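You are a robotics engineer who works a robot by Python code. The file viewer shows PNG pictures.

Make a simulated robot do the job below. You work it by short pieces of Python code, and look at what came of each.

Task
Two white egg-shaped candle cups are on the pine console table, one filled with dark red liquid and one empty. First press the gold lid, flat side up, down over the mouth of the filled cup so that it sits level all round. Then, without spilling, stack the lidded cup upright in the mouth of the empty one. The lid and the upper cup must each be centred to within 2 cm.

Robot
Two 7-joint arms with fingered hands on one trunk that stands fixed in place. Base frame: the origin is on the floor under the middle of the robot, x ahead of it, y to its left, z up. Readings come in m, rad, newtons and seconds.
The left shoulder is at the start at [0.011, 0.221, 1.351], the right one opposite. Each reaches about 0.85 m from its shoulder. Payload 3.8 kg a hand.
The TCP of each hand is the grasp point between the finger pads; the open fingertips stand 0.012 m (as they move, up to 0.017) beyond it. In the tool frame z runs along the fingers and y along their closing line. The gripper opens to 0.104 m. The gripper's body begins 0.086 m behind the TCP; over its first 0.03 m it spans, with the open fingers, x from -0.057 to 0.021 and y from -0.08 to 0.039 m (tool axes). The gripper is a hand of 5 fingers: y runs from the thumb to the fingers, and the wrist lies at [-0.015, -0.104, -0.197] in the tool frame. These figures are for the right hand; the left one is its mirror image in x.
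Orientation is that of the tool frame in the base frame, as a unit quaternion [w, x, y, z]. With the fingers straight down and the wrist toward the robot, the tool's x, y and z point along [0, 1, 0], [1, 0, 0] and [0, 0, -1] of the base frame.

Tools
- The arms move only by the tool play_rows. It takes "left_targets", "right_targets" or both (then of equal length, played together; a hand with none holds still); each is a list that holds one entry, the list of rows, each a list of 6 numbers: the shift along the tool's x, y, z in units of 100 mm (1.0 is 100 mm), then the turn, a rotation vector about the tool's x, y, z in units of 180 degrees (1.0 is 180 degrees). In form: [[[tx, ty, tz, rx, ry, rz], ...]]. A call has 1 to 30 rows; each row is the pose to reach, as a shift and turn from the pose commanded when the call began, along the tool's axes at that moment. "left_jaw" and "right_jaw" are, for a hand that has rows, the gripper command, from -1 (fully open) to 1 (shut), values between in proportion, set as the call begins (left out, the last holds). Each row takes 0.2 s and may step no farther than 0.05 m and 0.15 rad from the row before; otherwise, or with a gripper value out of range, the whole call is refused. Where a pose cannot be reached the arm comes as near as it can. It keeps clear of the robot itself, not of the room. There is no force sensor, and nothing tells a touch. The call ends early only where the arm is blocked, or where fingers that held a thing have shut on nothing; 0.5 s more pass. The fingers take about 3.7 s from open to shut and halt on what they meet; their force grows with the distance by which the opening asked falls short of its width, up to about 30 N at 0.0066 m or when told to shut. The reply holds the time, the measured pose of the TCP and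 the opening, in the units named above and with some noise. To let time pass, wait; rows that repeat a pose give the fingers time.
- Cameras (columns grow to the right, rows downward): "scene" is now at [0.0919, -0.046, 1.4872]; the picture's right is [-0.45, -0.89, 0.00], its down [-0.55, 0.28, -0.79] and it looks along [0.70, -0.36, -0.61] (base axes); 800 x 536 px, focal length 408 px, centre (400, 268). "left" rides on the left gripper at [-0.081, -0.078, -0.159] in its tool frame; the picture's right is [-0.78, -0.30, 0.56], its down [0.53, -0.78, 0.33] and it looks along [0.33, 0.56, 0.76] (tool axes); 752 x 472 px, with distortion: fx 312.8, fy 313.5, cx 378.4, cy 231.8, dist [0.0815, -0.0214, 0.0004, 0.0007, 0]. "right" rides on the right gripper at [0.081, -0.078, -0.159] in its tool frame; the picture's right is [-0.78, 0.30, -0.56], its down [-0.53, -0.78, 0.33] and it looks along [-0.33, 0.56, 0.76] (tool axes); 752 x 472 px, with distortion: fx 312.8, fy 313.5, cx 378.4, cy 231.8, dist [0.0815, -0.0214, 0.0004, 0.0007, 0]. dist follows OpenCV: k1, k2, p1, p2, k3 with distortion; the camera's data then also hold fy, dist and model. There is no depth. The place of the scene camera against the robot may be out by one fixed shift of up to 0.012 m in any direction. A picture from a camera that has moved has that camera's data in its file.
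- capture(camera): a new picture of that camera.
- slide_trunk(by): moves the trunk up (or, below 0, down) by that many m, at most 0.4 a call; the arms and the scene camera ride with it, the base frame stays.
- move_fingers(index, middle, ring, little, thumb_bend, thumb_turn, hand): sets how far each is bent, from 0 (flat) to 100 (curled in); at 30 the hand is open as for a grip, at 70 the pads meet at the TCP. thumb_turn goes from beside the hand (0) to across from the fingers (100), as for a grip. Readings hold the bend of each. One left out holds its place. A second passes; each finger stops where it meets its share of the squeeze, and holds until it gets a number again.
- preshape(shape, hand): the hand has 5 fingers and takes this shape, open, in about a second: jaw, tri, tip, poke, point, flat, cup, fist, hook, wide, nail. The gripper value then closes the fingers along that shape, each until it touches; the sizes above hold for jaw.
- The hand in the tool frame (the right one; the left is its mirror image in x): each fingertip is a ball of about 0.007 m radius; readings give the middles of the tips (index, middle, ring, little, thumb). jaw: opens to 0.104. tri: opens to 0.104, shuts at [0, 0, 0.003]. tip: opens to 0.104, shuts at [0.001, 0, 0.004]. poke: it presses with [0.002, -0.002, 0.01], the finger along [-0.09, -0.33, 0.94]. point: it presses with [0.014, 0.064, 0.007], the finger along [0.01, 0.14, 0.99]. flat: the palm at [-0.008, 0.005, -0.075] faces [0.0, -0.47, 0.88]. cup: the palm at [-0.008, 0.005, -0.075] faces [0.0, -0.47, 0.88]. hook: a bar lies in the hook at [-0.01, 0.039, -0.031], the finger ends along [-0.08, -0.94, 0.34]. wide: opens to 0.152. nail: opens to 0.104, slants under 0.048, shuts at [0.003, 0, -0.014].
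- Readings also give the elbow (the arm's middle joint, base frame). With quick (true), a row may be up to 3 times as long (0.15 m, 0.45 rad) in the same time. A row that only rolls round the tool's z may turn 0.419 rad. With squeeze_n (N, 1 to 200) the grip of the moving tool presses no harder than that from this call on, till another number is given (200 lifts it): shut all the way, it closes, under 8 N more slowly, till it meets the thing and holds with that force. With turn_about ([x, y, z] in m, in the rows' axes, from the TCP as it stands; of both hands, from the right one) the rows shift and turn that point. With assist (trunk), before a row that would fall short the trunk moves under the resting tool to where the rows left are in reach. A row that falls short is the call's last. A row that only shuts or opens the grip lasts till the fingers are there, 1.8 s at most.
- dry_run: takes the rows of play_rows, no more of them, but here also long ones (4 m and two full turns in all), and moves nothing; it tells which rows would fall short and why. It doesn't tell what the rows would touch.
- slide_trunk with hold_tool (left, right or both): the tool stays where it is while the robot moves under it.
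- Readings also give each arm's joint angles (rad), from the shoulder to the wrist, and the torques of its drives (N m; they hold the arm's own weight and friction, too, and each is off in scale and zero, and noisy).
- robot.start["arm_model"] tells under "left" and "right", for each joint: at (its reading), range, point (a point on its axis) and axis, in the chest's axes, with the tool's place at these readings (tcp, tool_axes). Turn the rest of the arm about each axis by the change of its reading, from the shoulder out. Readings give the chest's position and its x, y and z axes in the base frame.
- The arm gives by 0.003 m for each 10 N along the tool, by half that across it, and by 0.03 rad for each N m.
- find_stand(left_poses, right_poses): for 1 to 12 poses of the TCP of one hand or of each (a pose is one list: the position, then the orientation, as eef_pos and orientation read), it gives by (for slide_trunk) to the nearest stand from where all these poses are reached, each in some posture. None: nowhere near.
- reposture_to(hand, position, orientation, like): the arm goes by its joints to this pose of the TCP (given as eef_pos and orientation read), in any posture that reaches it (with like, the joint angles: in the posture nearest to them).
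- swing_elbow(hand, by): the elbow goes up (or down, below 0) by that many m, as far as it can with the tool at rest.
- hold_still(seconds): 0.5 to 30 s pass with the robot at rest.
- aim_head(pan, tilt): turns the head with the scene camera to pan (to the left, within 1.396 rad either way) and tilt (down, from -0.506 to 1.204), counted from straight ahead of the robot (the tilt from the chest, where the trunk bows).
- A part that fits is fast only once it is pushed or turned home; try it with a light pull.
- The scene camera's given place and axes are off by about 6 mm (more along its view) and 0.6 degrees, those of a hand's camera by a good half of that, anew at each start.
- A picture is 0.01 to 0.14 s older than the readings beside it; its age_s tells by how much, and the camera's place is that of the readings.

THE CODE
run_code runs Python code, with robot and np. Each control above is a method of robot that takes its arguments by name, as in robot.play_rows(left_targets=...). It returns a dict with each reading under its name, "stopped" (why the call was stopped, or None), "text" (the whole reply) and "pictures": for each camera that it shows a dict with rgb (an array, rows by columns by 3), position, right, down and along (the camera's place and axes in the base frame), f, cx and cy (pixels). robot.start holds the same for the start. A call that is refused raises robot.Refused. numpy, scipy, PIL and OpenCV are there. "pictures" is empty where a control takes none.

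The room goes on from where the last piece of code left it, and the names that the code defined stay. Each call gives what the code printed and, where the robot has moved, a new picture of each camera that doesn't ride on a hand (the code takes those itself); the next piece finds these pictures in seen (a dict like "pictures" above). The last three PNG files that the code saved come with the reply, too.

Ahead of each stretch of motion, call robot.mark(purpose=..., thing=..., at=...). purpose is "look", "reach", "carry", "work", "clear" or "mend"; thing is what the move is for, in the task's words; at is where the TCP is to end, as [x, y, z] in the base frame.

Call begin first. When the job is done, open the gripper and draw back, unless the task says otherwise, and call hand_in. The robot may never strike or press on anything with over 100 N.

Request:
begin()

```text
The code runs in /workdir/runs/start0.
time: 0.0
left_eef_pos: [0.6141, 0.0374, 1.2332]
left_orientation: [0.001, 0.707, 0.707, 0.0]
left_opening: 0.1037
left_shape: jaw
left_bend: [30.0, 30.0, 30.0, 30.0, 30.0, 97.0]
left_fingertips: [[-0.0058, 0.0574, 0.0037], [0.0107, 0.0583, 0.0037], [0.0281, 0.0597, -0.0001], [0.0432, 0.0571, -0.0189], [0.0003, -0.0585, 0.0018]]
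left_joint angles: [1.395, 0.269, -1.042, 1.279, 0.752, -1.532, 0.808]
left_joint torques: [17.71, 0.74, 7.43, 2.62, -0.47, 0.59, 0.1]
left_elbow: [0.3003, 0.2744, 1.3125]
right_eef_pos: [0.3802, -0.4332, 1.2639]
right_orientation: [0.0, 0.707, 0.708, -0.001]
right_opening: 0.1038
right_shape: jaw
right_bend: [30.0, 30.0, 30.0, 30.0, 30.0, 97.0]
right_fingertips: [[0.0062, 0.0583, 0.0028], [-0.0114, 0.059, 0.0031], [-0.0283, 0.0585, -0.0008], [-0.0428, 0.0573, -0.0192], [0.0005, -0.0588, 0.002]]
right_joint angles: [0.67, 2.1, -0.581, 2.084, 1.857, -0.867, 0.241]
right_joint torques: [4.52, 8.61, 5.52, -2.96, -0.09, 0.77, -0.07]
right_elbow: [-0.0527, -0.4819, 1.4708]
trunk travel left (down, up): [-0.42, 0.036]
chest position: [-0.0286, 0.0003, 1.3496]
chest axes: [[1.0, 0.0, -0.0045], [0.0, 1.0, 0.0001], [0.0045, -0.0001, 1.0]]
head pan, tilt: [-0.471, 0.654]
at 0 s; pictures: scene
```

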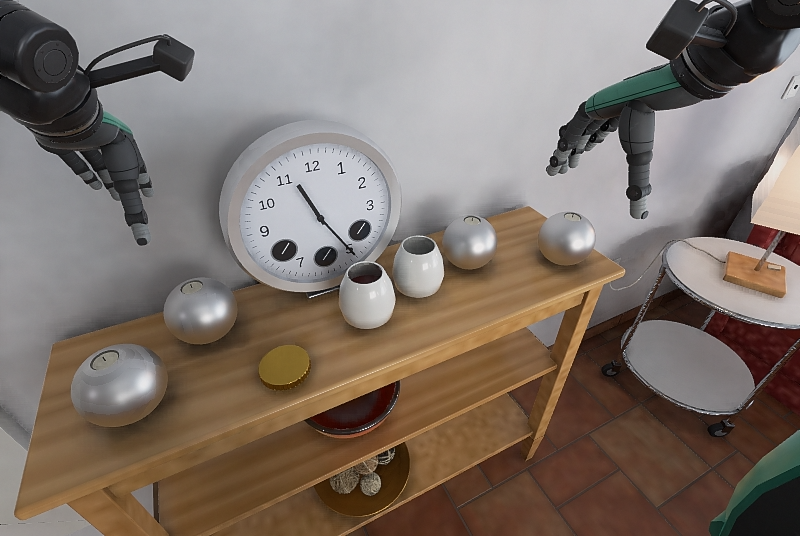

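```python
from PIL import Image
import cv2, json
print(robot.start.keys())
print(robot.start['arm_model'])
P={}
for c in ['scene','left','right']:
    r=robot.capture(camera=c)
    p=r['pictures'][c]; P[c]=p
    print(c,{k:v for k,v in p.items() if k!='rgb'})
    Image.fromarray(p['rgb']).save(f'{c}0.png')
im=Image.fromarray(P['scene']['rgb']).crop((230,200,510,420)).resize((1400,1100),Image.LANCZOS); im.save('z.png')
```

```text
dict_keys(['stopped', 'text', 'time', 'left_eef_pos', 'left_orientation', 'left_opening', 'left_shape', 'left_bend', 'left_fingertips', 'left_joint angles', 'left_joint torques', 'left_elbow', 'right_eef_pos', 'right_orientation', 'right_opening', 'right_shape', 'right_bend', 'right_fingertips', 'right_joint angles', 'right_joint torques', 'right_elbow', 'trunk travel left (down, up)', 'chest position', 'chest axes', 'head pan, tilt', 'pictures', 'arm_model'])
{'left': {'at': [1.39365, 0.26808, -1.04266, 1.2795, 0.75276, -1.53292, 0.80774], 'range': [[-1.15192, 2.96706], [-0.40143, 2.56563], [-2.56563, 2.56563], [0.03491, 2.51327], [-2.86234, 2.86234], [-2.00713, 2.00713], [-3.00197, 3.00197]], 'point': [[0.0398, 0.1522, 0.0002], [0.0398, 0.2212, 0.0002], [0.1229, 0.2444, -0.0146], [0.3263, 0.2739, -0.0358], [0.4106, 0.2128, -0.0038], [0.5385, 0.0518, 0.0827], [0.5718, 0.0518, 0.0389]], 'axis': [[0.0, -1.0, 0.0001], [0.176, 0.0001, 0.9844], [-0.9492, -0.2648, 0.1697], [-0.0206, -0.486, -0.8737], [-0.5733, 0.7217, -0.3879], [-0.575, -0.6916, -0.437], [-0.605, -0.0001, 0.7962]], 'slides': [False, False, False, False, False, False, False], 'tcp': [0.6437, 0.0368, -0.1141], 'tool_axes': [[-0.0007, 1.0, -0.0004], [1.0, 0.0007, 0.004], [0.004, -0.0004, -1.0]]}, 'right': {'at': [0.66986, 2.1005, -0.58172, 2.08375, 1.8572, -0.8676, 0.24051], 'range': [[-1.15192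, 2.96706], [-0.40143, 2.56563], [-2.56563, 2.56563], [0.03491, 2.51327], [-2.86234, 2.86234], [-2.00713, 2.00713], [-3.00197, 3.00197]], 'point': [[0.0398, -0.1519, 0.0003], [0.0398, -0.221, 0.0003], [0.0123, -0.2966, 0.035], [-0.0238, -0.4812, 0.1203], [0.0849, -0.4884, 0.1257], [0.3037, -0.4479, 0.111], [0.337, -0.4479, 0.0672]], 'axis': [[0.0, -1.0, 0.0001], [-0.7838, -0.0001, -0.621], [-0.3137, -0.8629, 0.3961], [-0.0171, 0.4222, 0.9063], [0.9811, 0.1817, -0.0661], [0.1896, -0.9712, 0.1444], [0.6054, -0.0002, -0.7959]], 'slides': [False, False, False, False, False, False, False], 'tcp': [0.4091, -0.4329, -0.0858], 'tool_axes': [[0.0001, 1.0, -0.0002], [1.0, -0.0001, 0.0045], [0.0045, -0.0002, -1.0]]}}
scene {'position': array([ 0.0919, -0.046 ,  1.4872]), 'right': array([-0.4544, -0.8908,  0.0019]), 'down': array([-0.5453,  0.2764, -0.7913]), 'along': array([ 0.7044, -0.3606, -0.6114]), 'f': 407.7, 'cx': 400.0, 'cy': 268.0, 'age_s': 0.046}
left {'position': array([ 0.5372, -0.0451,  1.391 ]), 'right': array([-0.2953, -0.7762, -0.557 ]), 'down': array([-0.7774,  0.5341, -0.3322]), 'along': array([ 0.5554,  0.3349, -0.7611]), 'f': 312.8, 'cx': 378.4, 'cy': 231.8, 'fy': 313.5, 'dist': array([ 0.0815, -0.0214,  0.0004,  0.0007,  0.    ]), 'model': 'radial', 'age_s': 0.027}
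right {'position': array([ 0.3023, -0.3517,  1.4203]), 'right': array([ 0.2956, -0.7758,  0.5574]), 'down': array([-0.7766, -0.535 , -0.3328]), 'along': array([ 0.5564, -0.3346, -0.7606]), 'f': 312.8, 'cx': 378.4, 'cy': 231.8, 'fy': 313.5, 'dist': array([ 0.0815, -0.0214,  0.0004,  0.0007,  0.    ]), 'model': 'radial', 'age_s': 0.04}
at 0 s; pictures: left0.png, right0.png, z.png
```

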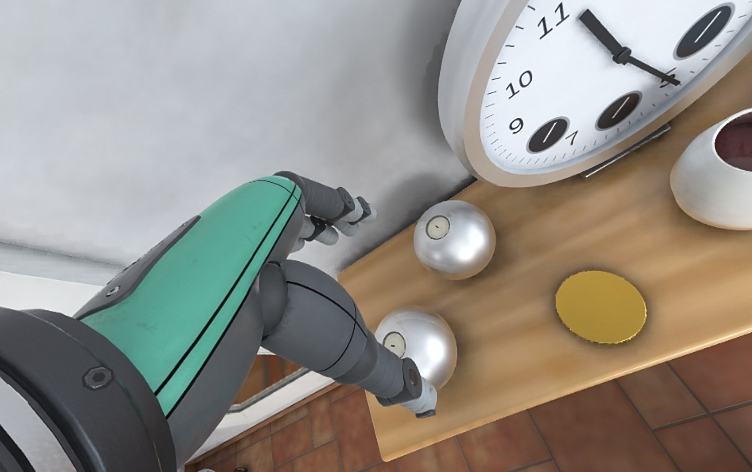

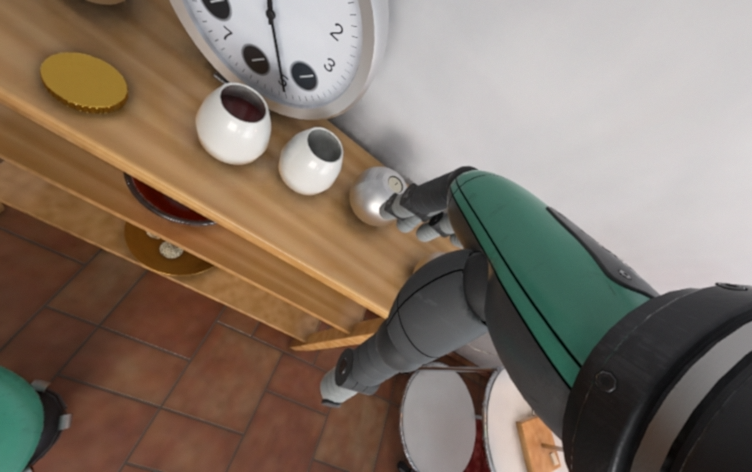

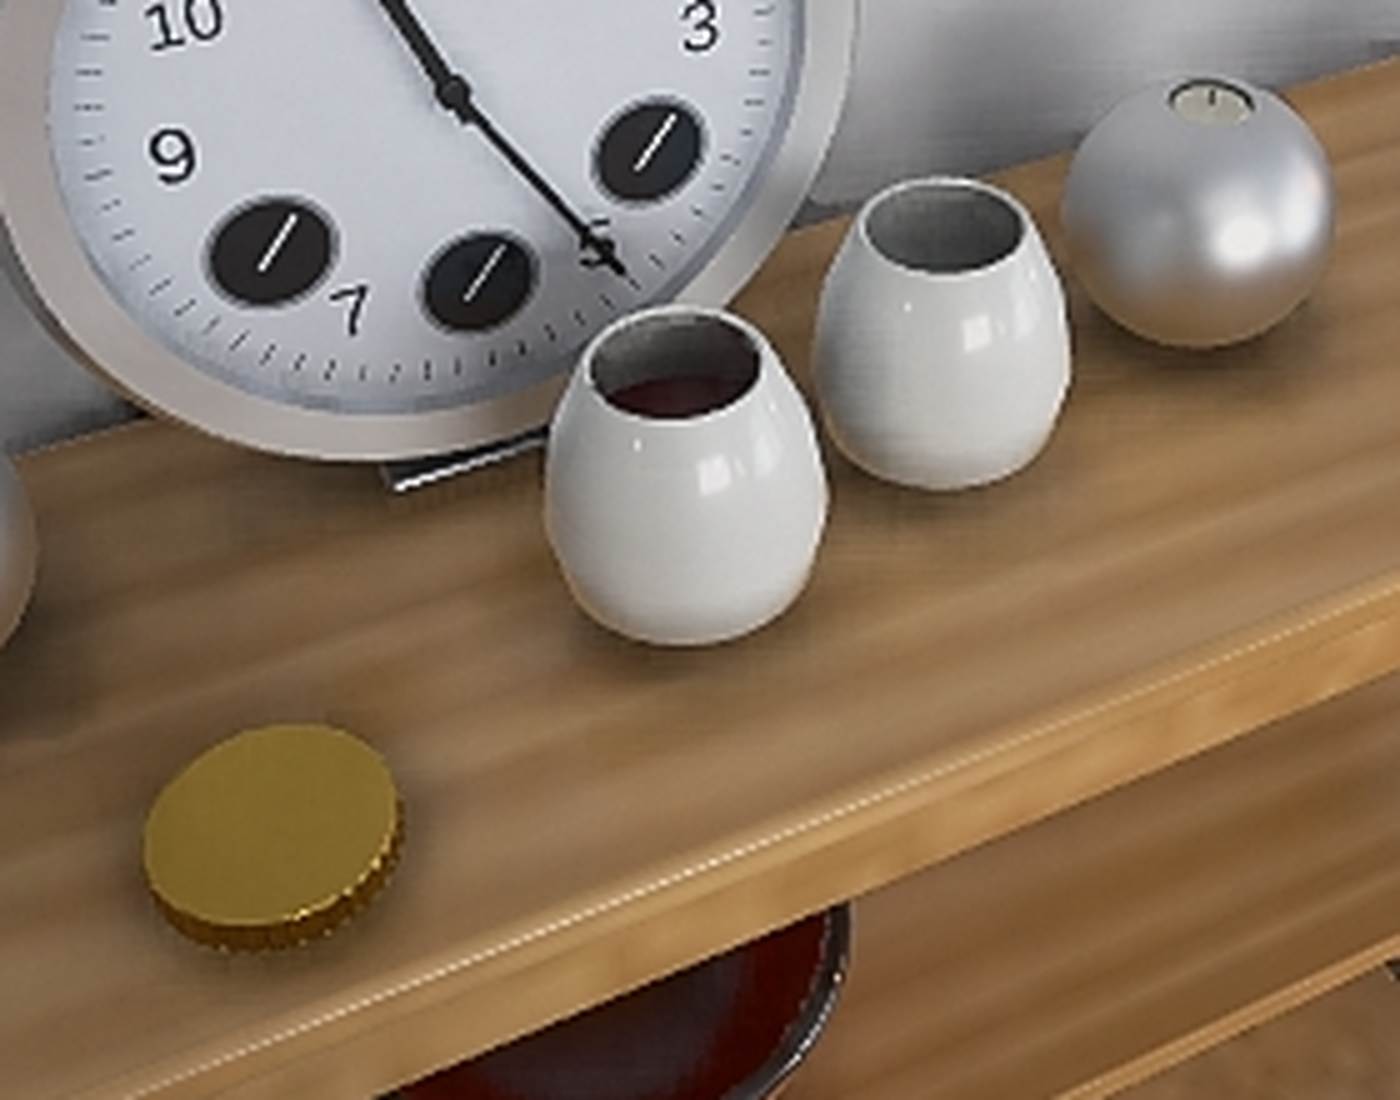

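```python
from scipy.optimize import least_squares
from scipy.spatial.transform import Rotation as Rot
from PIL import ImageDraw
def Kd(p):
    K=np.array([[p['f'],0,p['cx']],[0,p.get('fy',p['f']),p['cy']],[0,0,1.]])
    return K,np.array(p.get('dist',np.zeros(5)),float)
def Rc(p):
    M=np.array([p['right'],p['down'],p['along']],float)
    U,_,V=np.linalg.svd(M); return U@V
def proj(p,X):
    X=np.atleast_2d(np.array(X,float)); c=(X-p['position'])@Rc(p).T
    K,d=Kd(p); x=c[:,0]/c[:,2]; y=c[:,1]/c[:,2]; r2=x*x+y*y
    k=1+d[0]*r2+d[1]*r2**2+d[4]*r2**3
    xd=x*k+2*d[2]*x*y+d[3]*(r2+2*x*x); yd=y*k+d[2]*(r2+2*y*y)+2*d[3]*x*y
    return np.c_[K[0,0]*xd+K[0,2],K[1,1]*yd+K[1,2]]
def ray(p,uv):
    K,d=Kd(p); uv=np.atleast_2d(np.array(uv,float))
    n=cv2.undistortPoints(uv.reshape(-1,1,2),K,d).reshape(-1,2)
    v=np.c_[n,np.ones(len(n))]@Rc(p); return v/np.linalg.norm(v,axis=1)[:,None]
def onz(p,uv,z):
    v=ray(p,uv); t=(z-p['position'][2])/v[:,2]; return p['position']+v*t[:,None]
def tri(obs):
    A=np.zeros((3,3));b=np.zeros(3)
    for p,uv in obs:
        v=ray(p,uv)[0]; M=np.eye(3)-np.outer(v,v); A+=M; b+=M@p['position']
    X=np.linalg.solve(A,b)
    return X,[ (proj(p,X)[0]-uv).round(1) for p,uv in obs]
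def zoom(p,box,s,name,pts=None,grid=10,lines=None):
    im=Image.fromarray(p['rgb']).crop(box); im=im.resize((im.width*s,im.height*s),Image.BICUBIC)
    d=ImageDraw.Draw(im)
    T=lambda u,v:((u+0.5-box[0])*s,(v+0.5-box[1])*s)
    if grid:
        for u in range(-(-box[0]//grid)*grid,box[2],grid):
            x,_=T(u,0); d.line([(x,0),(x,8)],fill=(255,0,0)); d.text((x+2,8),str(u),fill=(255,0,0))
            for v in range(-(-box[1]//grid)*grid,box[3],grid):
                x,y=T(u,v); d.ellipse([x-1,y-1,x+1,y+1],fill=(0,120,255))
        for v in range(-(-box[1]//grid)*grid,box[3],grid):
            _,y=T(0,v); d.line([(0,y),(8,y)],fill=(255,0,0)); d.text((10,y-4),str(v),fill=(255,0,0))
    if pts is not None:
        for u,v in pts:
            x,y=T(u,v); d.ellipse([x-1.5,y-1.5,x+1.5,y+1.5],fill=(0,255,0))
    im.save(name)
zoom(P['scene'],(245,220,455,400),6,'a.png')
zoom(P['right'],(30,40,360,210),4,'b.png')
zoom(P['left'],(540,90,752,360),5,'c.png')
print(tri([(P['scene'],(284,364.5)),(P['left'],(601,306)),(P['right'],(83.5,80))]))
print(tri([(P['scene'],(364.7,272.5)),(P['right'],(243,102))]))
print(tri([(P['scene'],(417.7,245.2)),(P['right'],(325,144))]))
print(tri([(P['scene'],(191,287)),(P['left'],(437,227))]))
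```

```text
(array([ 0.60466654, -0.07458729,  0.9071972 ]), [array([-1.1, -0.2]), array([1., 2.]), array([2.6, 0.7])])
(array([ 0.64438346, -0.25555335,  1.02365327]), [array([-0.3, -0.4]), array([-0.1,  0.6])])
(array([ 0.66925497, -0.37985669,  1.03097966]), [array([-0.4, -0.5]), array([-0.2,  0.8])])
(array([0.76502264, 0.03509751, 1.00815495]), [array([-0.4,  0. ]), array([ 0.5, -0.2])])
at 0 s; pictures: a.png, b.png, c.png
```

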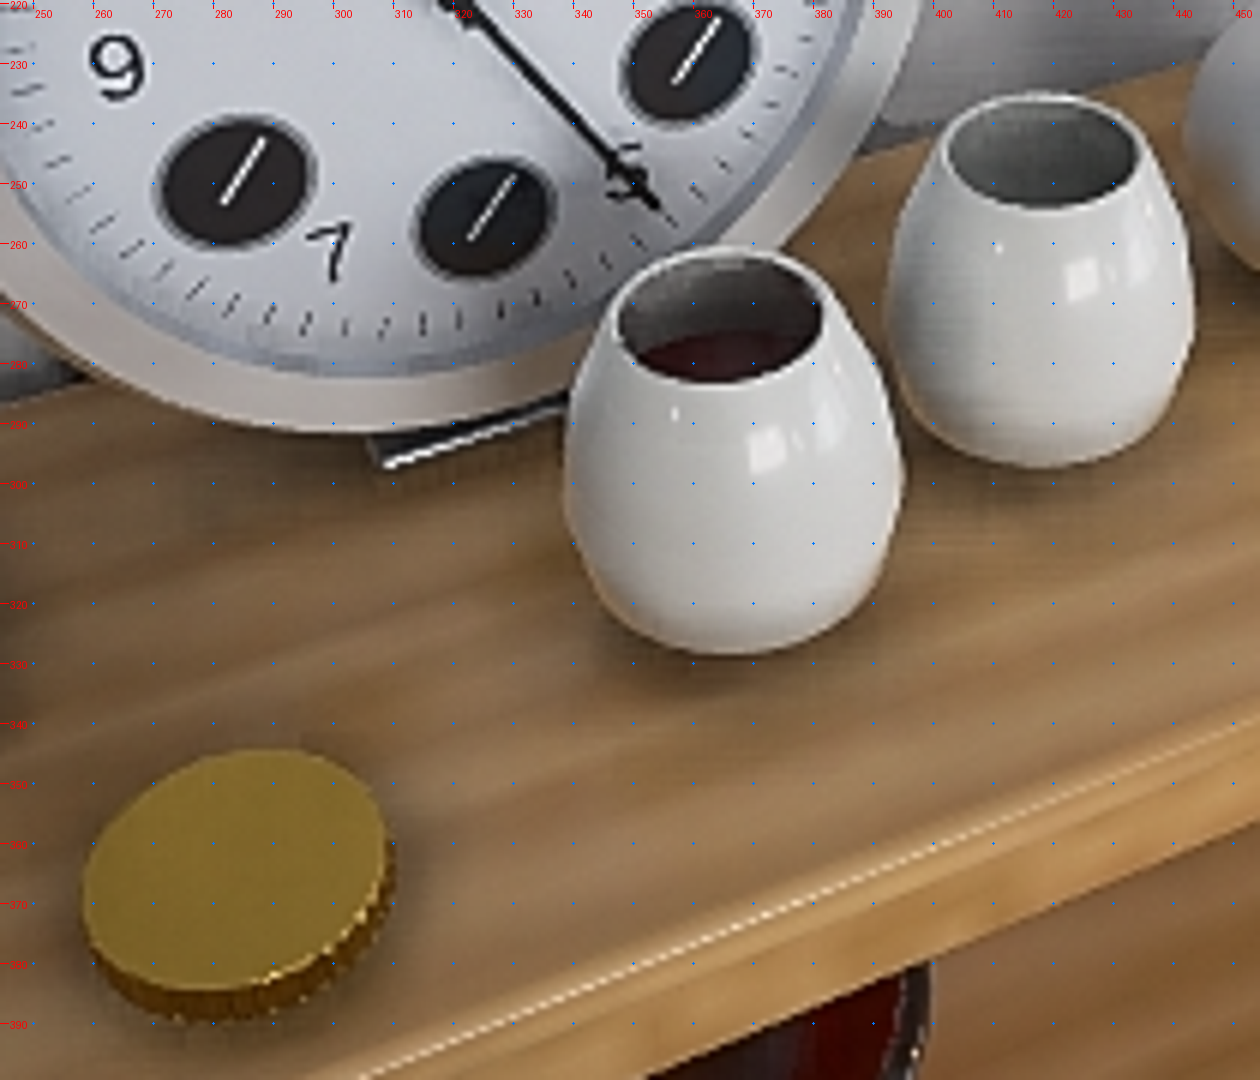

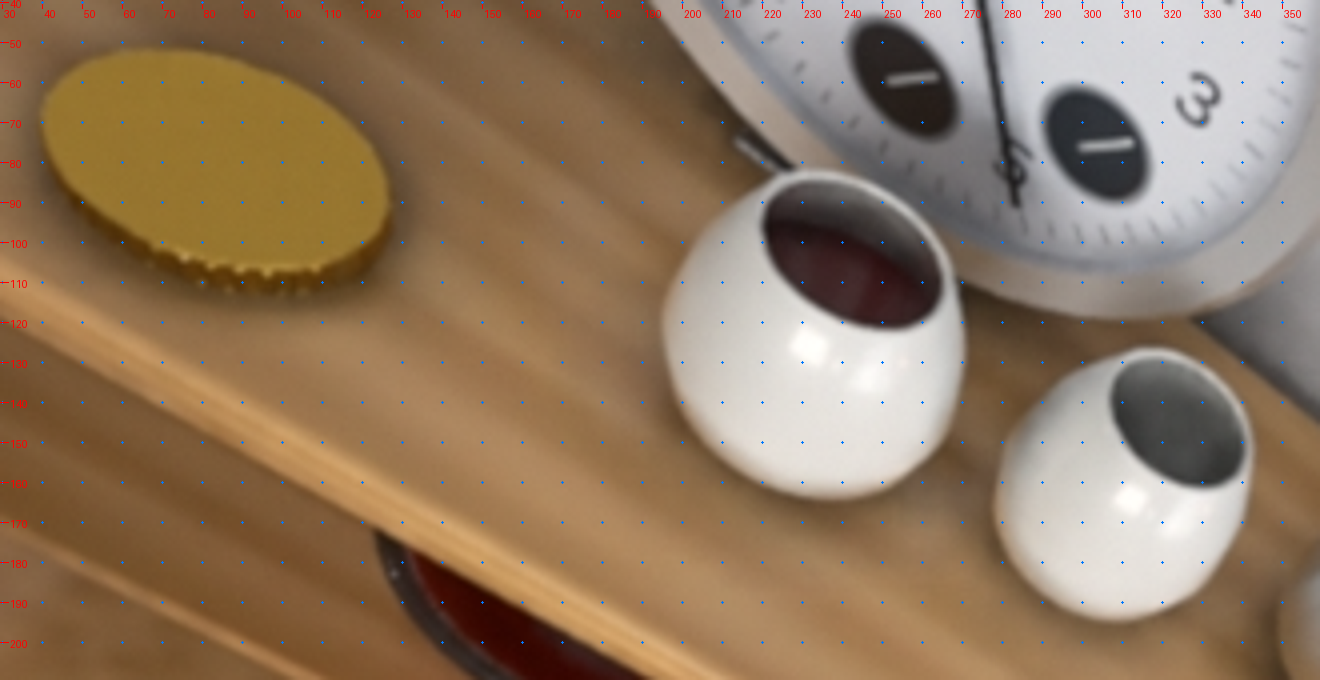

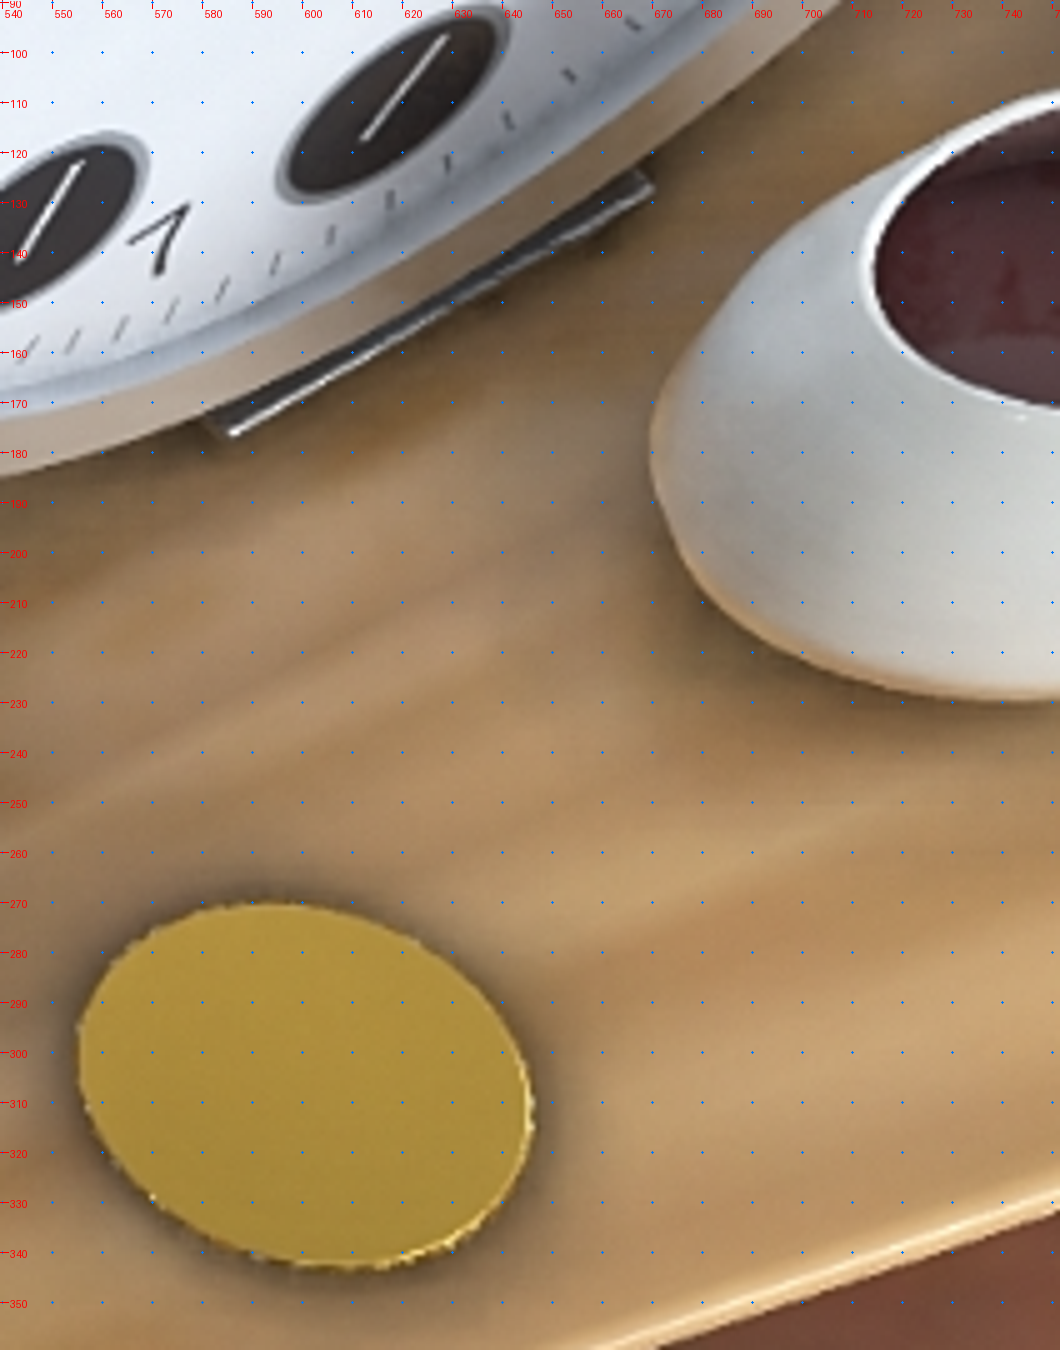

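```python
from scipy.ndimage import map_coordinates, gaussian_filter
def circ(c,r,n=72,a=None):
    a=np.linspace(0,2*np.pi,n,endpoint=False) if a is None else a
    return np.c_[c[0]+r*np.cos(a),c[1]+r*np.sin(a),np.full(len(a),c[2])]
def zp(pts,box,s): return np.array([(x/s+box[0]-0.5,y/s+box[1]-0.5) for x,y in pts])
def ell_pts(pts,n=72):
    (cx,cy),(a,b),t=cv2.fitEllipse(np.array(pts,np.float32)); t=np.radians(t); th=np.linspace(0,2*np.pi,n,endpoint=False)
    return np.c_[cx+a/2*np.cos(th)*np.cos(t)-b/2*np.sin(th)*np.sin(t),cy+a/2*np.cos(th)*np.sin(t)+b/2*np.sin(th)*np.cos(t)]
def refine(p,pts,w=2.0,closed=True,chan=None):
    I=p['rgb'].astype(float); H,W=I.shape[:2]
    t=np.roll(pts,-1,0)-np.roll(pts,1,0); n=np.c_[t[:,1],-t[:,0]]; n/=np.linalg.norm(n,axis=1)[:,None]
    s=np.arange(-w,w+.01,0.1); out=[]
    for q,m in zip(pts,n):
        if not(3<q[0]<W-4 and 3<q[1]<H-4): continue
        def samp(o):
            L=q+np.outer(s+o,m); return np.stack([map_coordinates(I[...,k],[L[:,1],L[:,0]],order=1) for k in range(3)],1)
        d=samp(.7)-samp(-.7)
        g=np.linalg.norm(d,axis=1) if chan is None else abs(d@np.array(chan))
        g=gaussian_filter(g,3); out.append(q+s[g.argmax()]*m)
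    return np.array(out)
A=((245,220),6);B=((30,40),4);C=((540,90),5)
E={}
E['lid','scene']=ell_pts(zp([(83,890),(100,835),(150,785),(200,757),(265,748),(330,762),(370,795),(387,840),(382,885),(360,920),(320,957),(270,981),(200,990),(140,978),(100,945)],*A))
E['lid','right']=ell_pts(zp([(42,120),(60,75),(110,52),(170,48),(250,65),(330,110),(375,160),(390,205),(370,250),(300,272),(230,267),(150,240),(85,195)],*B))
E['lid','left']=ell_pts(zp([(78,1050),(100,980),(170,922),(270,903),(380,925),(470,990),(520,1060),(528,1130),(500,1200),(440,1248),(350,1266),(250,1252),(160,1200),(100,1130)],*C))
E['m1','scene']=ell_pts(zp([(617,322),(635,280),(680,258),(730,251),(790,265),(823,305),(810,345),(770,373),(715,384),(660,375),(628,352)],*A))
E['m1','right']=ell_pts(zp([(762,225),(775,190),(815,178),(870,192),(920,232),(943,280),(930,315),(885,329),(830,315),(785,280)],*B))
E['m2','scene']=ell_pts(zp([(945,150),(965,117),(1000,103),(1040,99),(1100,110),(1138,150),(1125,182),(1090,202),(1040,209),(985,197),(955,175)],*A))
E['m2','right']=ell_pts(zp([(1110,400),(1125,365),(1160,357),(1205,375),(1238,415),(1245,450),(1230,480),(1200,488),(1155,473),(1122,440)],*B))
for k in list(E): E[k]=refine(P[k[1]],E[k],1.5)
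E['m1','left']=zp([(1050,106),(1000,127),(950,157),(905,200),(880,240),(875,270),(884,305),(915,345),(960,377),(1010,398),(1050,407)],*C)
zoom(P['scene'],(245,220,455,400),6,'a.png',np.vstack([E[k] for k in E if k[1]=='scene']),0)
zoom(P['left'],(540,90,752,360),5,'c.png',np.vstack([E[k] for k in E if k[1]=='left']),0)
# fingertips in the scene picture
def Rq(q): return Rot.from_quat([q[1],q[2],q[3],q[0]]).as_matrix()
def tips(r,h): return np.array(r[h+'_eef_pos'])+np.array(r[h+'_fingertips'])@Rq(r[h+'_orientation']).T
zoom(P['scene'],(60,120,180,260),6,'t1.png',proj(P['scene'],tips(r,'left')))
zoom(P['scene'],(535,100,665,240),6,'t2.png',proj(P['scene'],tips(r,'right')))
a,b=Image.open('t1.png'),Image.open('t2.png'); im=Image.new('RGB',(a.width+b.width,a.height)); im.paste(a,(0,0)); im.paste(b,(a.width,0)); im.save('t.png')
import os; os.remove('t1.png'); os.remove('t2.png')
def cres(p,pts,c,r):
    X=onz(p,pts,c[2]); d=np.linalg.norm(X[:,:2]-c[:2],axis=1)
    Y=X.copy(); Y[:,:2]=c[:2]+(X[:,:2]-c[:2])*(r/d)[:,None]
    return np.linalg.norm(proj(p,Y)-pts,axis=1)*np.sign(d-r)
for o,x0 in [('lid',[.6,-.07,.91,.045]),('m1',[.644,-.255,1.02,.03]),('m2',[.67,-.38,1.02,.03])]:
    f=lambda x:np.concatenate([cres(P[k[1]],E[k],x[:3],x[3]) for k in E if k[0]==o])
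    s=least_squares(f,x0); print(o,s.x.round(4),s.fun.std())
```

```text
Traceback (most recent call last):
  File "code3", line 38, in <module>
    zoom(P['scene'],(60,120,180,260),6,'t1.png',proj(P['scene'],tips(r,'left')))
                                                                ~~~~^^^^^^^^^^
  File "code3", line 37, in tips
    def tips(r,h): return np.array(r[h+'_eef_pos'])+np.array(r[h+'_fingertips'])@Rq(r[h+'_orientation']).T
                                   ~^^^^^^^^^^^^^^
KeyError: 'left_eef_pos'
at 0 s; pictures: a.png, c.png
```

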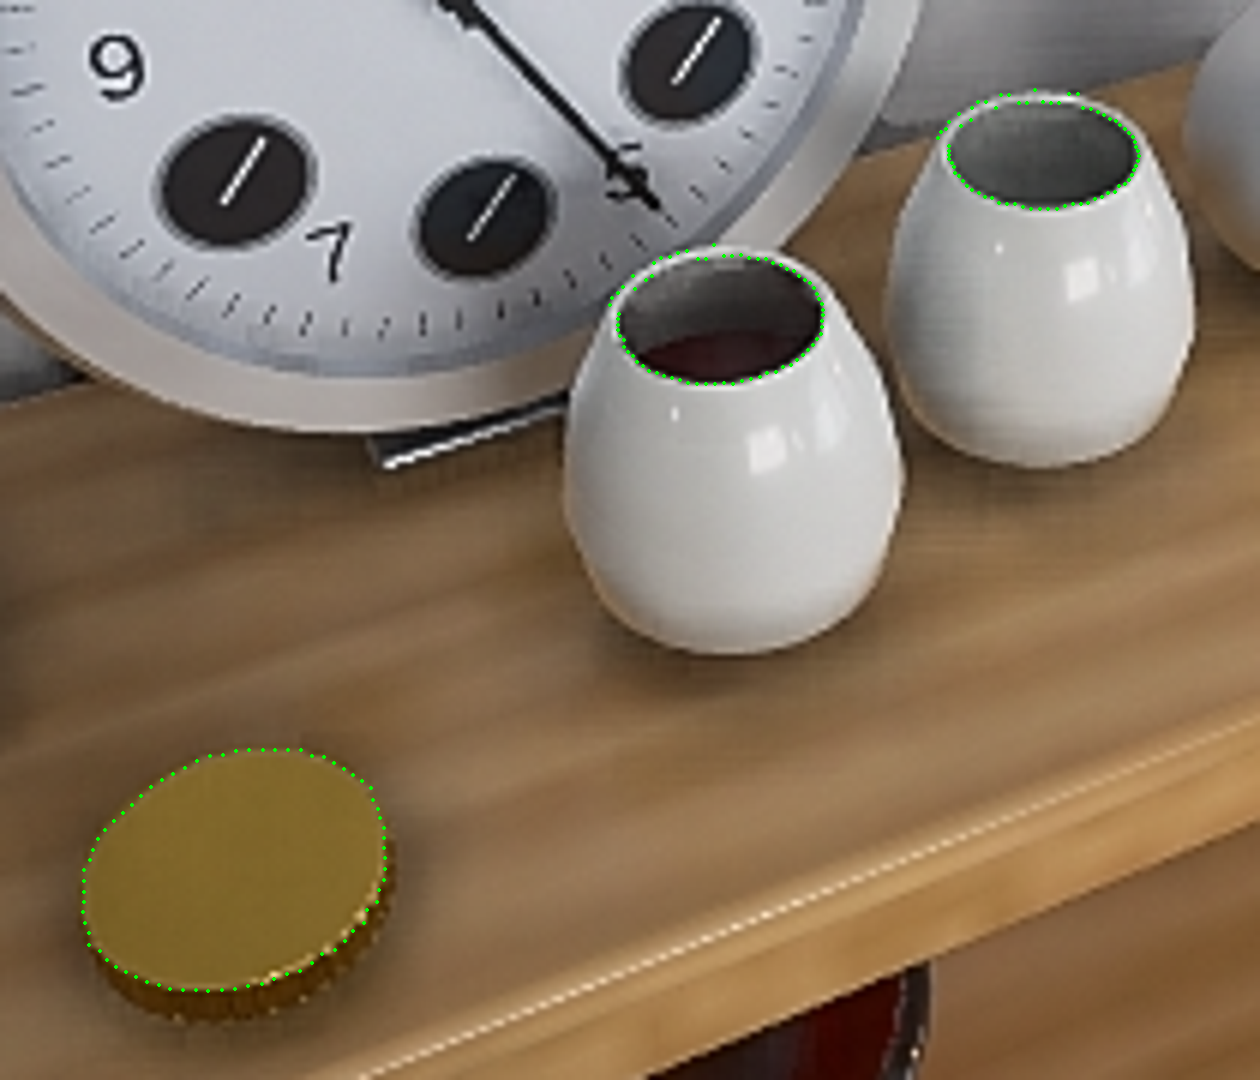

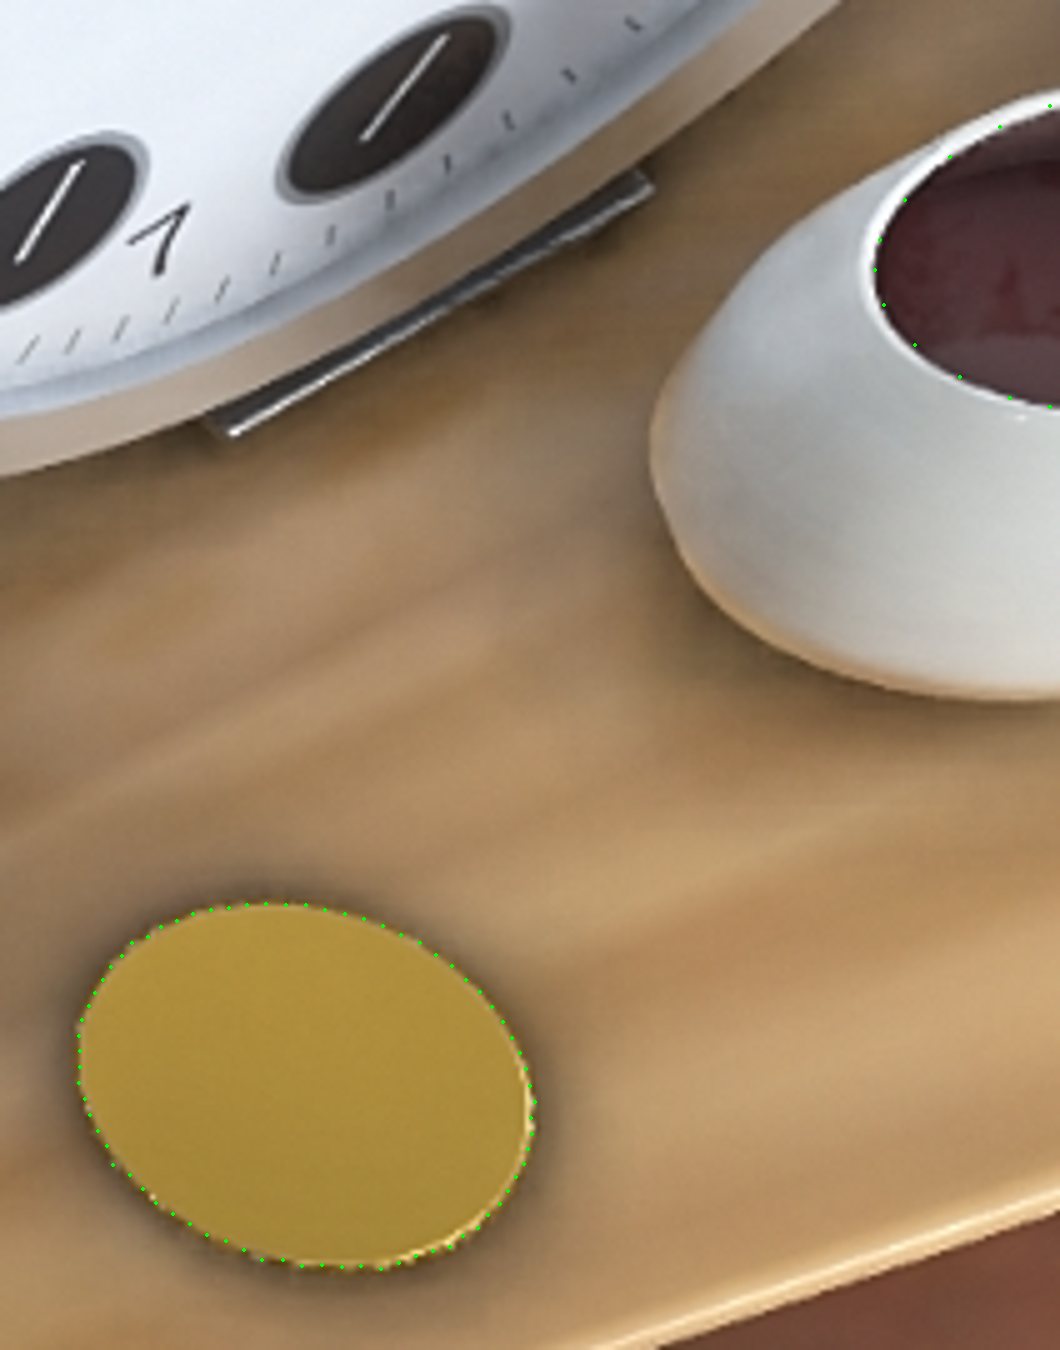

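```python
print(r.keys(), r['text'])
r=robot.start
import os
def side(names,out):
    ims=[Image.open(n).copy() for n in names]; im=Image.new('RGB',(sum(i.width for i in ims),max(i.height for i in ims))); x=0
    for i,n in zip(ims,names): im.paste(i,(x,0)); x+=i.width; os.remove(n)
    im.save(out)
zoom(P['scene'],(60,120,180,260),6,'t1.png',proj(P['scene'],tips(r,'left')))
zoom(P['scene'],(535,100,665,240),6,'t2.png',proj(P['scene'],tips(r,'right')))
side(['t1.png','t2.png'],'t.png')
zoom(P['left'],(280,170,460,440),4,'t1.png',proj(P['left'],tips(r,'left')))
zoom(P['right'],(300,160,480,430),4,'t2.png',proj(P['right'],tips(r,'right')))
side(['t1.png','t2.png'],'u.png')
def cres(p,pts,c,r):
    X=onz(p,pts,c[2]); d=np.linalg.norm(X[:,:2]-c[:2],axis=1)
    Y=X.copy(); Y[:,:2]=c[:2]+(X[:,:2]-c[:2])*(r/d)[:,None]
    return np.linalg.norm(proj(p,Y)-pts,axis=1)*np.sign(d-r)
for o,x0 in [('lid',[.6,-.07,.91,.045]),('m1',[.644,-.255,1.02,.03]),('m2',[.67,-.38,1.02,.03])]:
    f=lambda x:np.concatenate([cres(P[k[1]],E[k],x[:3],x[3]) for k in E if k[0]==o])
    s=least_squares(f,x0); print(o,s.x.round(4),s.fun.std())
zoom(P['left'],(470,0,752,190),5,'c.png')
```

```text
dict_keys(['stopped', 'text', 'taken', 'pictures']) taken
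lid [ 0.609  -0.0727  0.904   0.044 ] 1.2936824612751257
m1 [ 0.6584 -0.2549  1.0101  0.0327] 2.0849043200222868
m2 [ 0.6676 -0.3797  1.0326  0.0304] 0.8668603199375774
at 0 s; pictures: t.png, u.png, c.png
```

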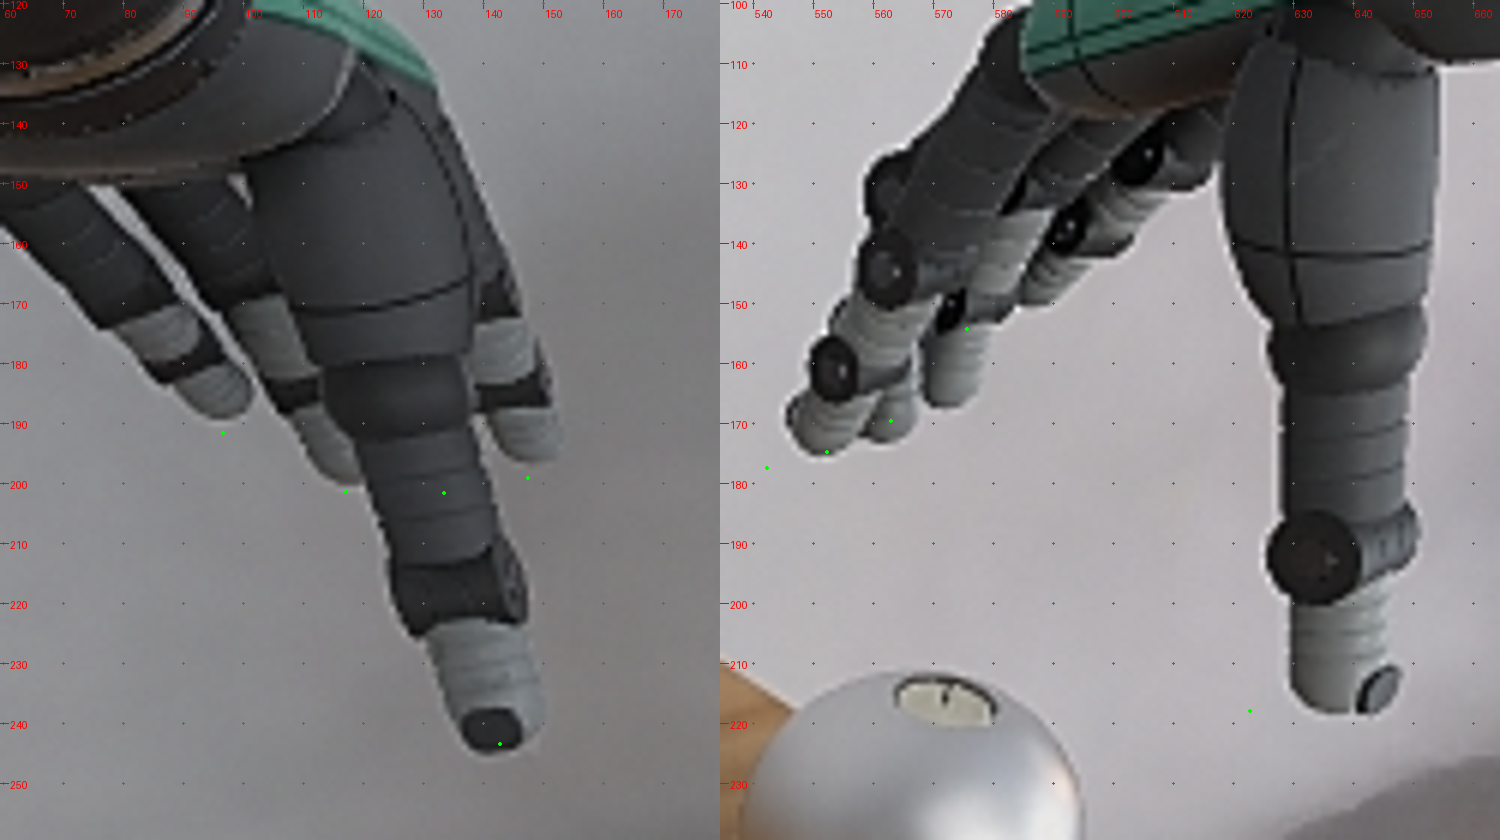

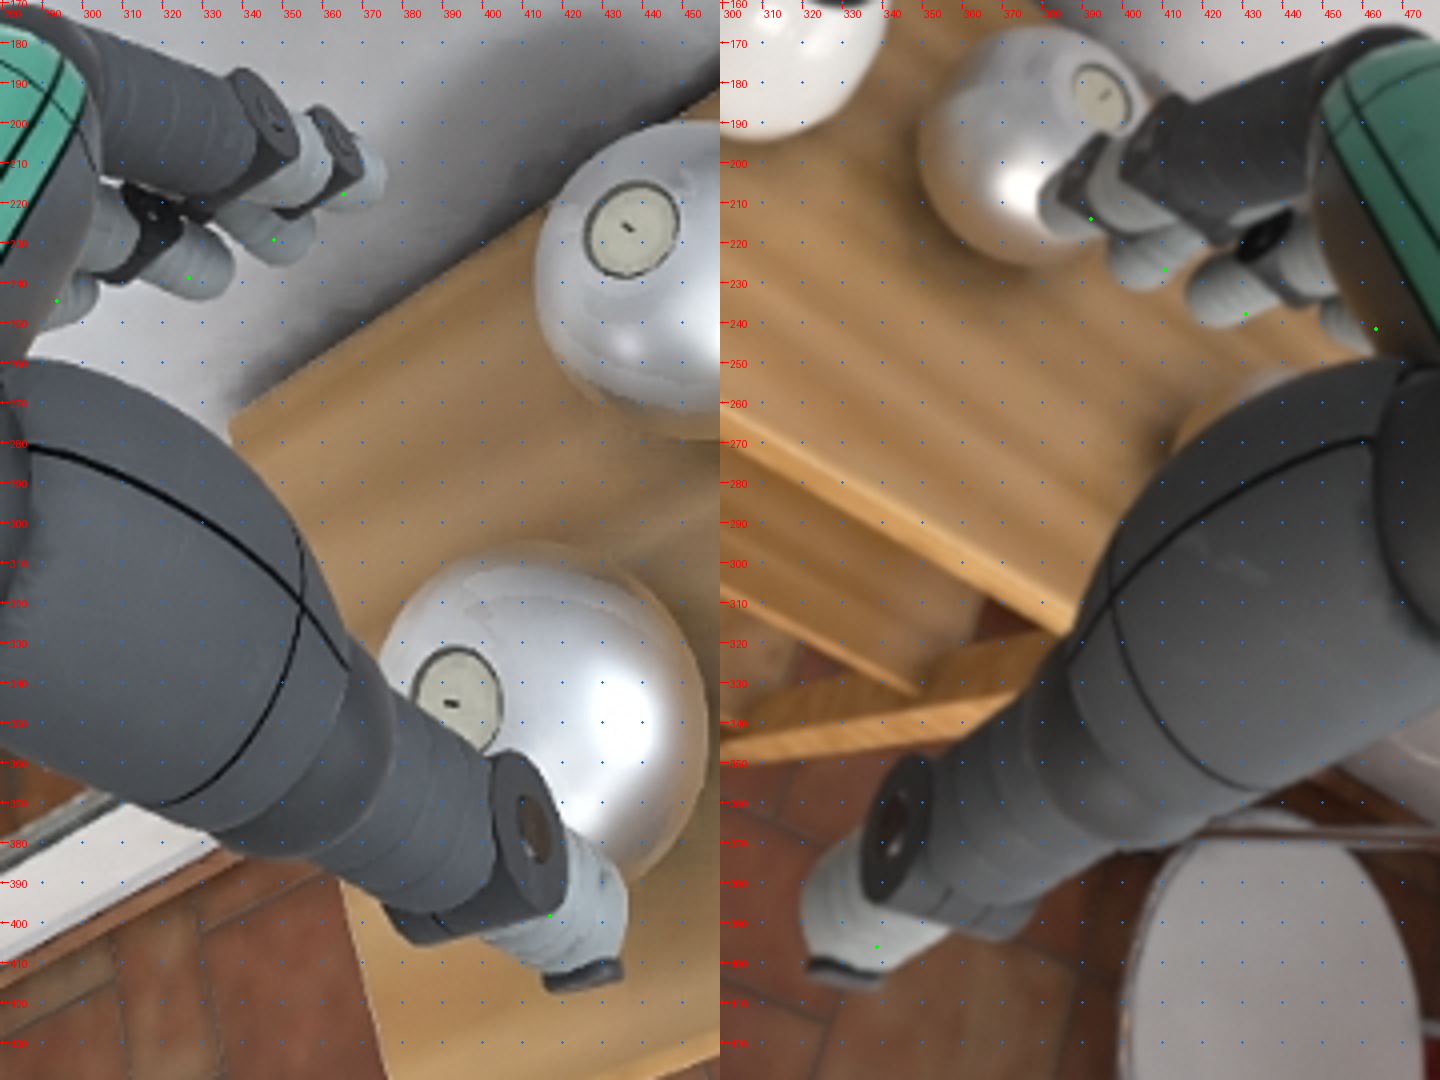

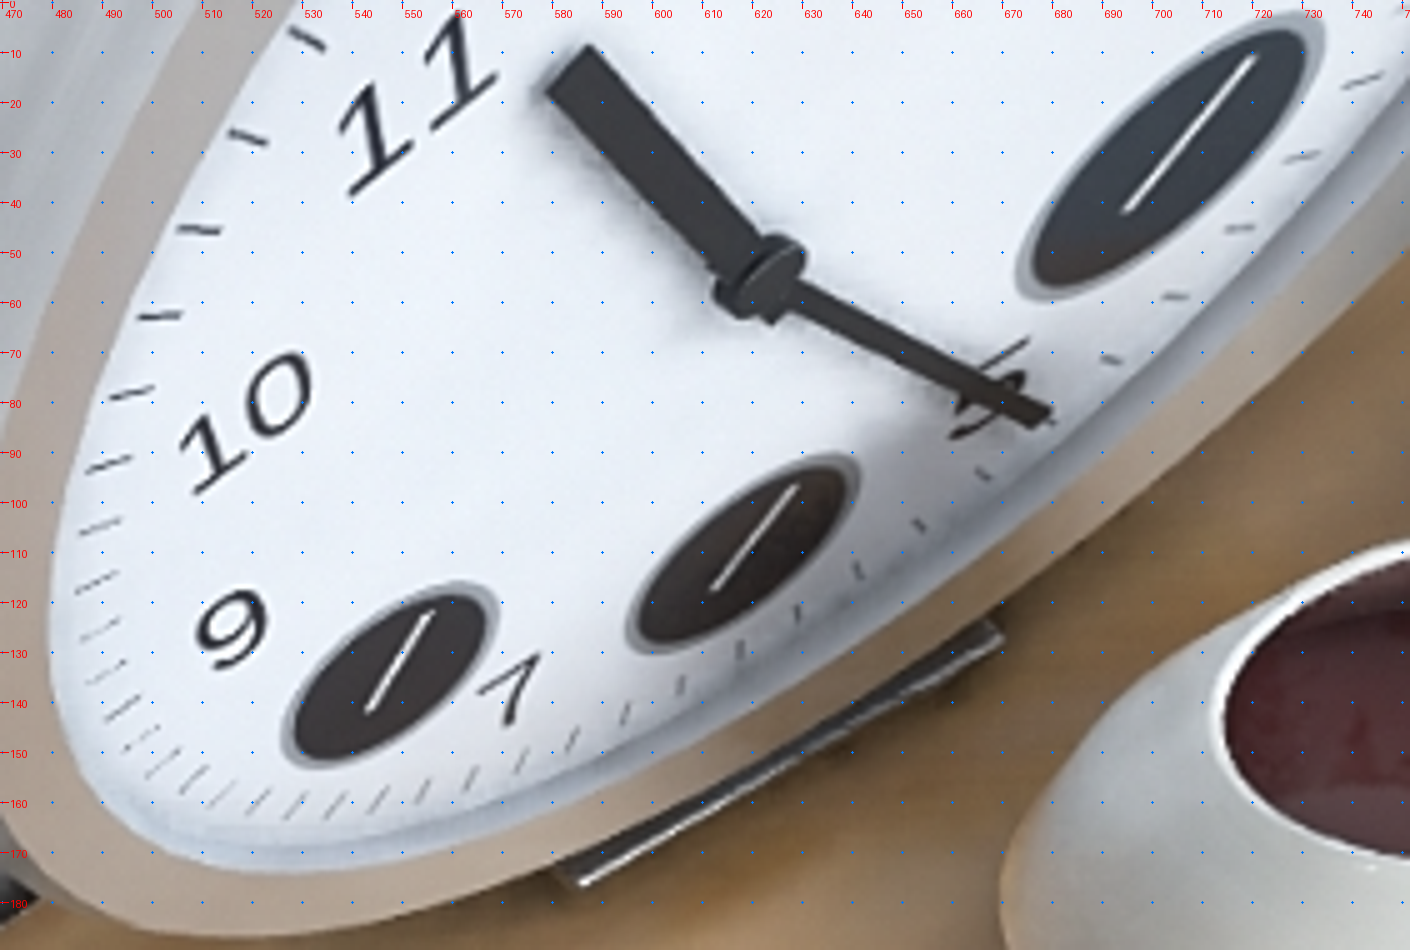

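```python
zoom(P['scene'],(0,265,250,536),5,'a.png')
zoom(P['scene'],(430,195,800,536),4,'b.png',grid=20)
zoom(P['right'],(0,140,560,472),3,'c.png',grid=20)
```

```text
at 0 s; pictures: a.png, b.png, c.png
```

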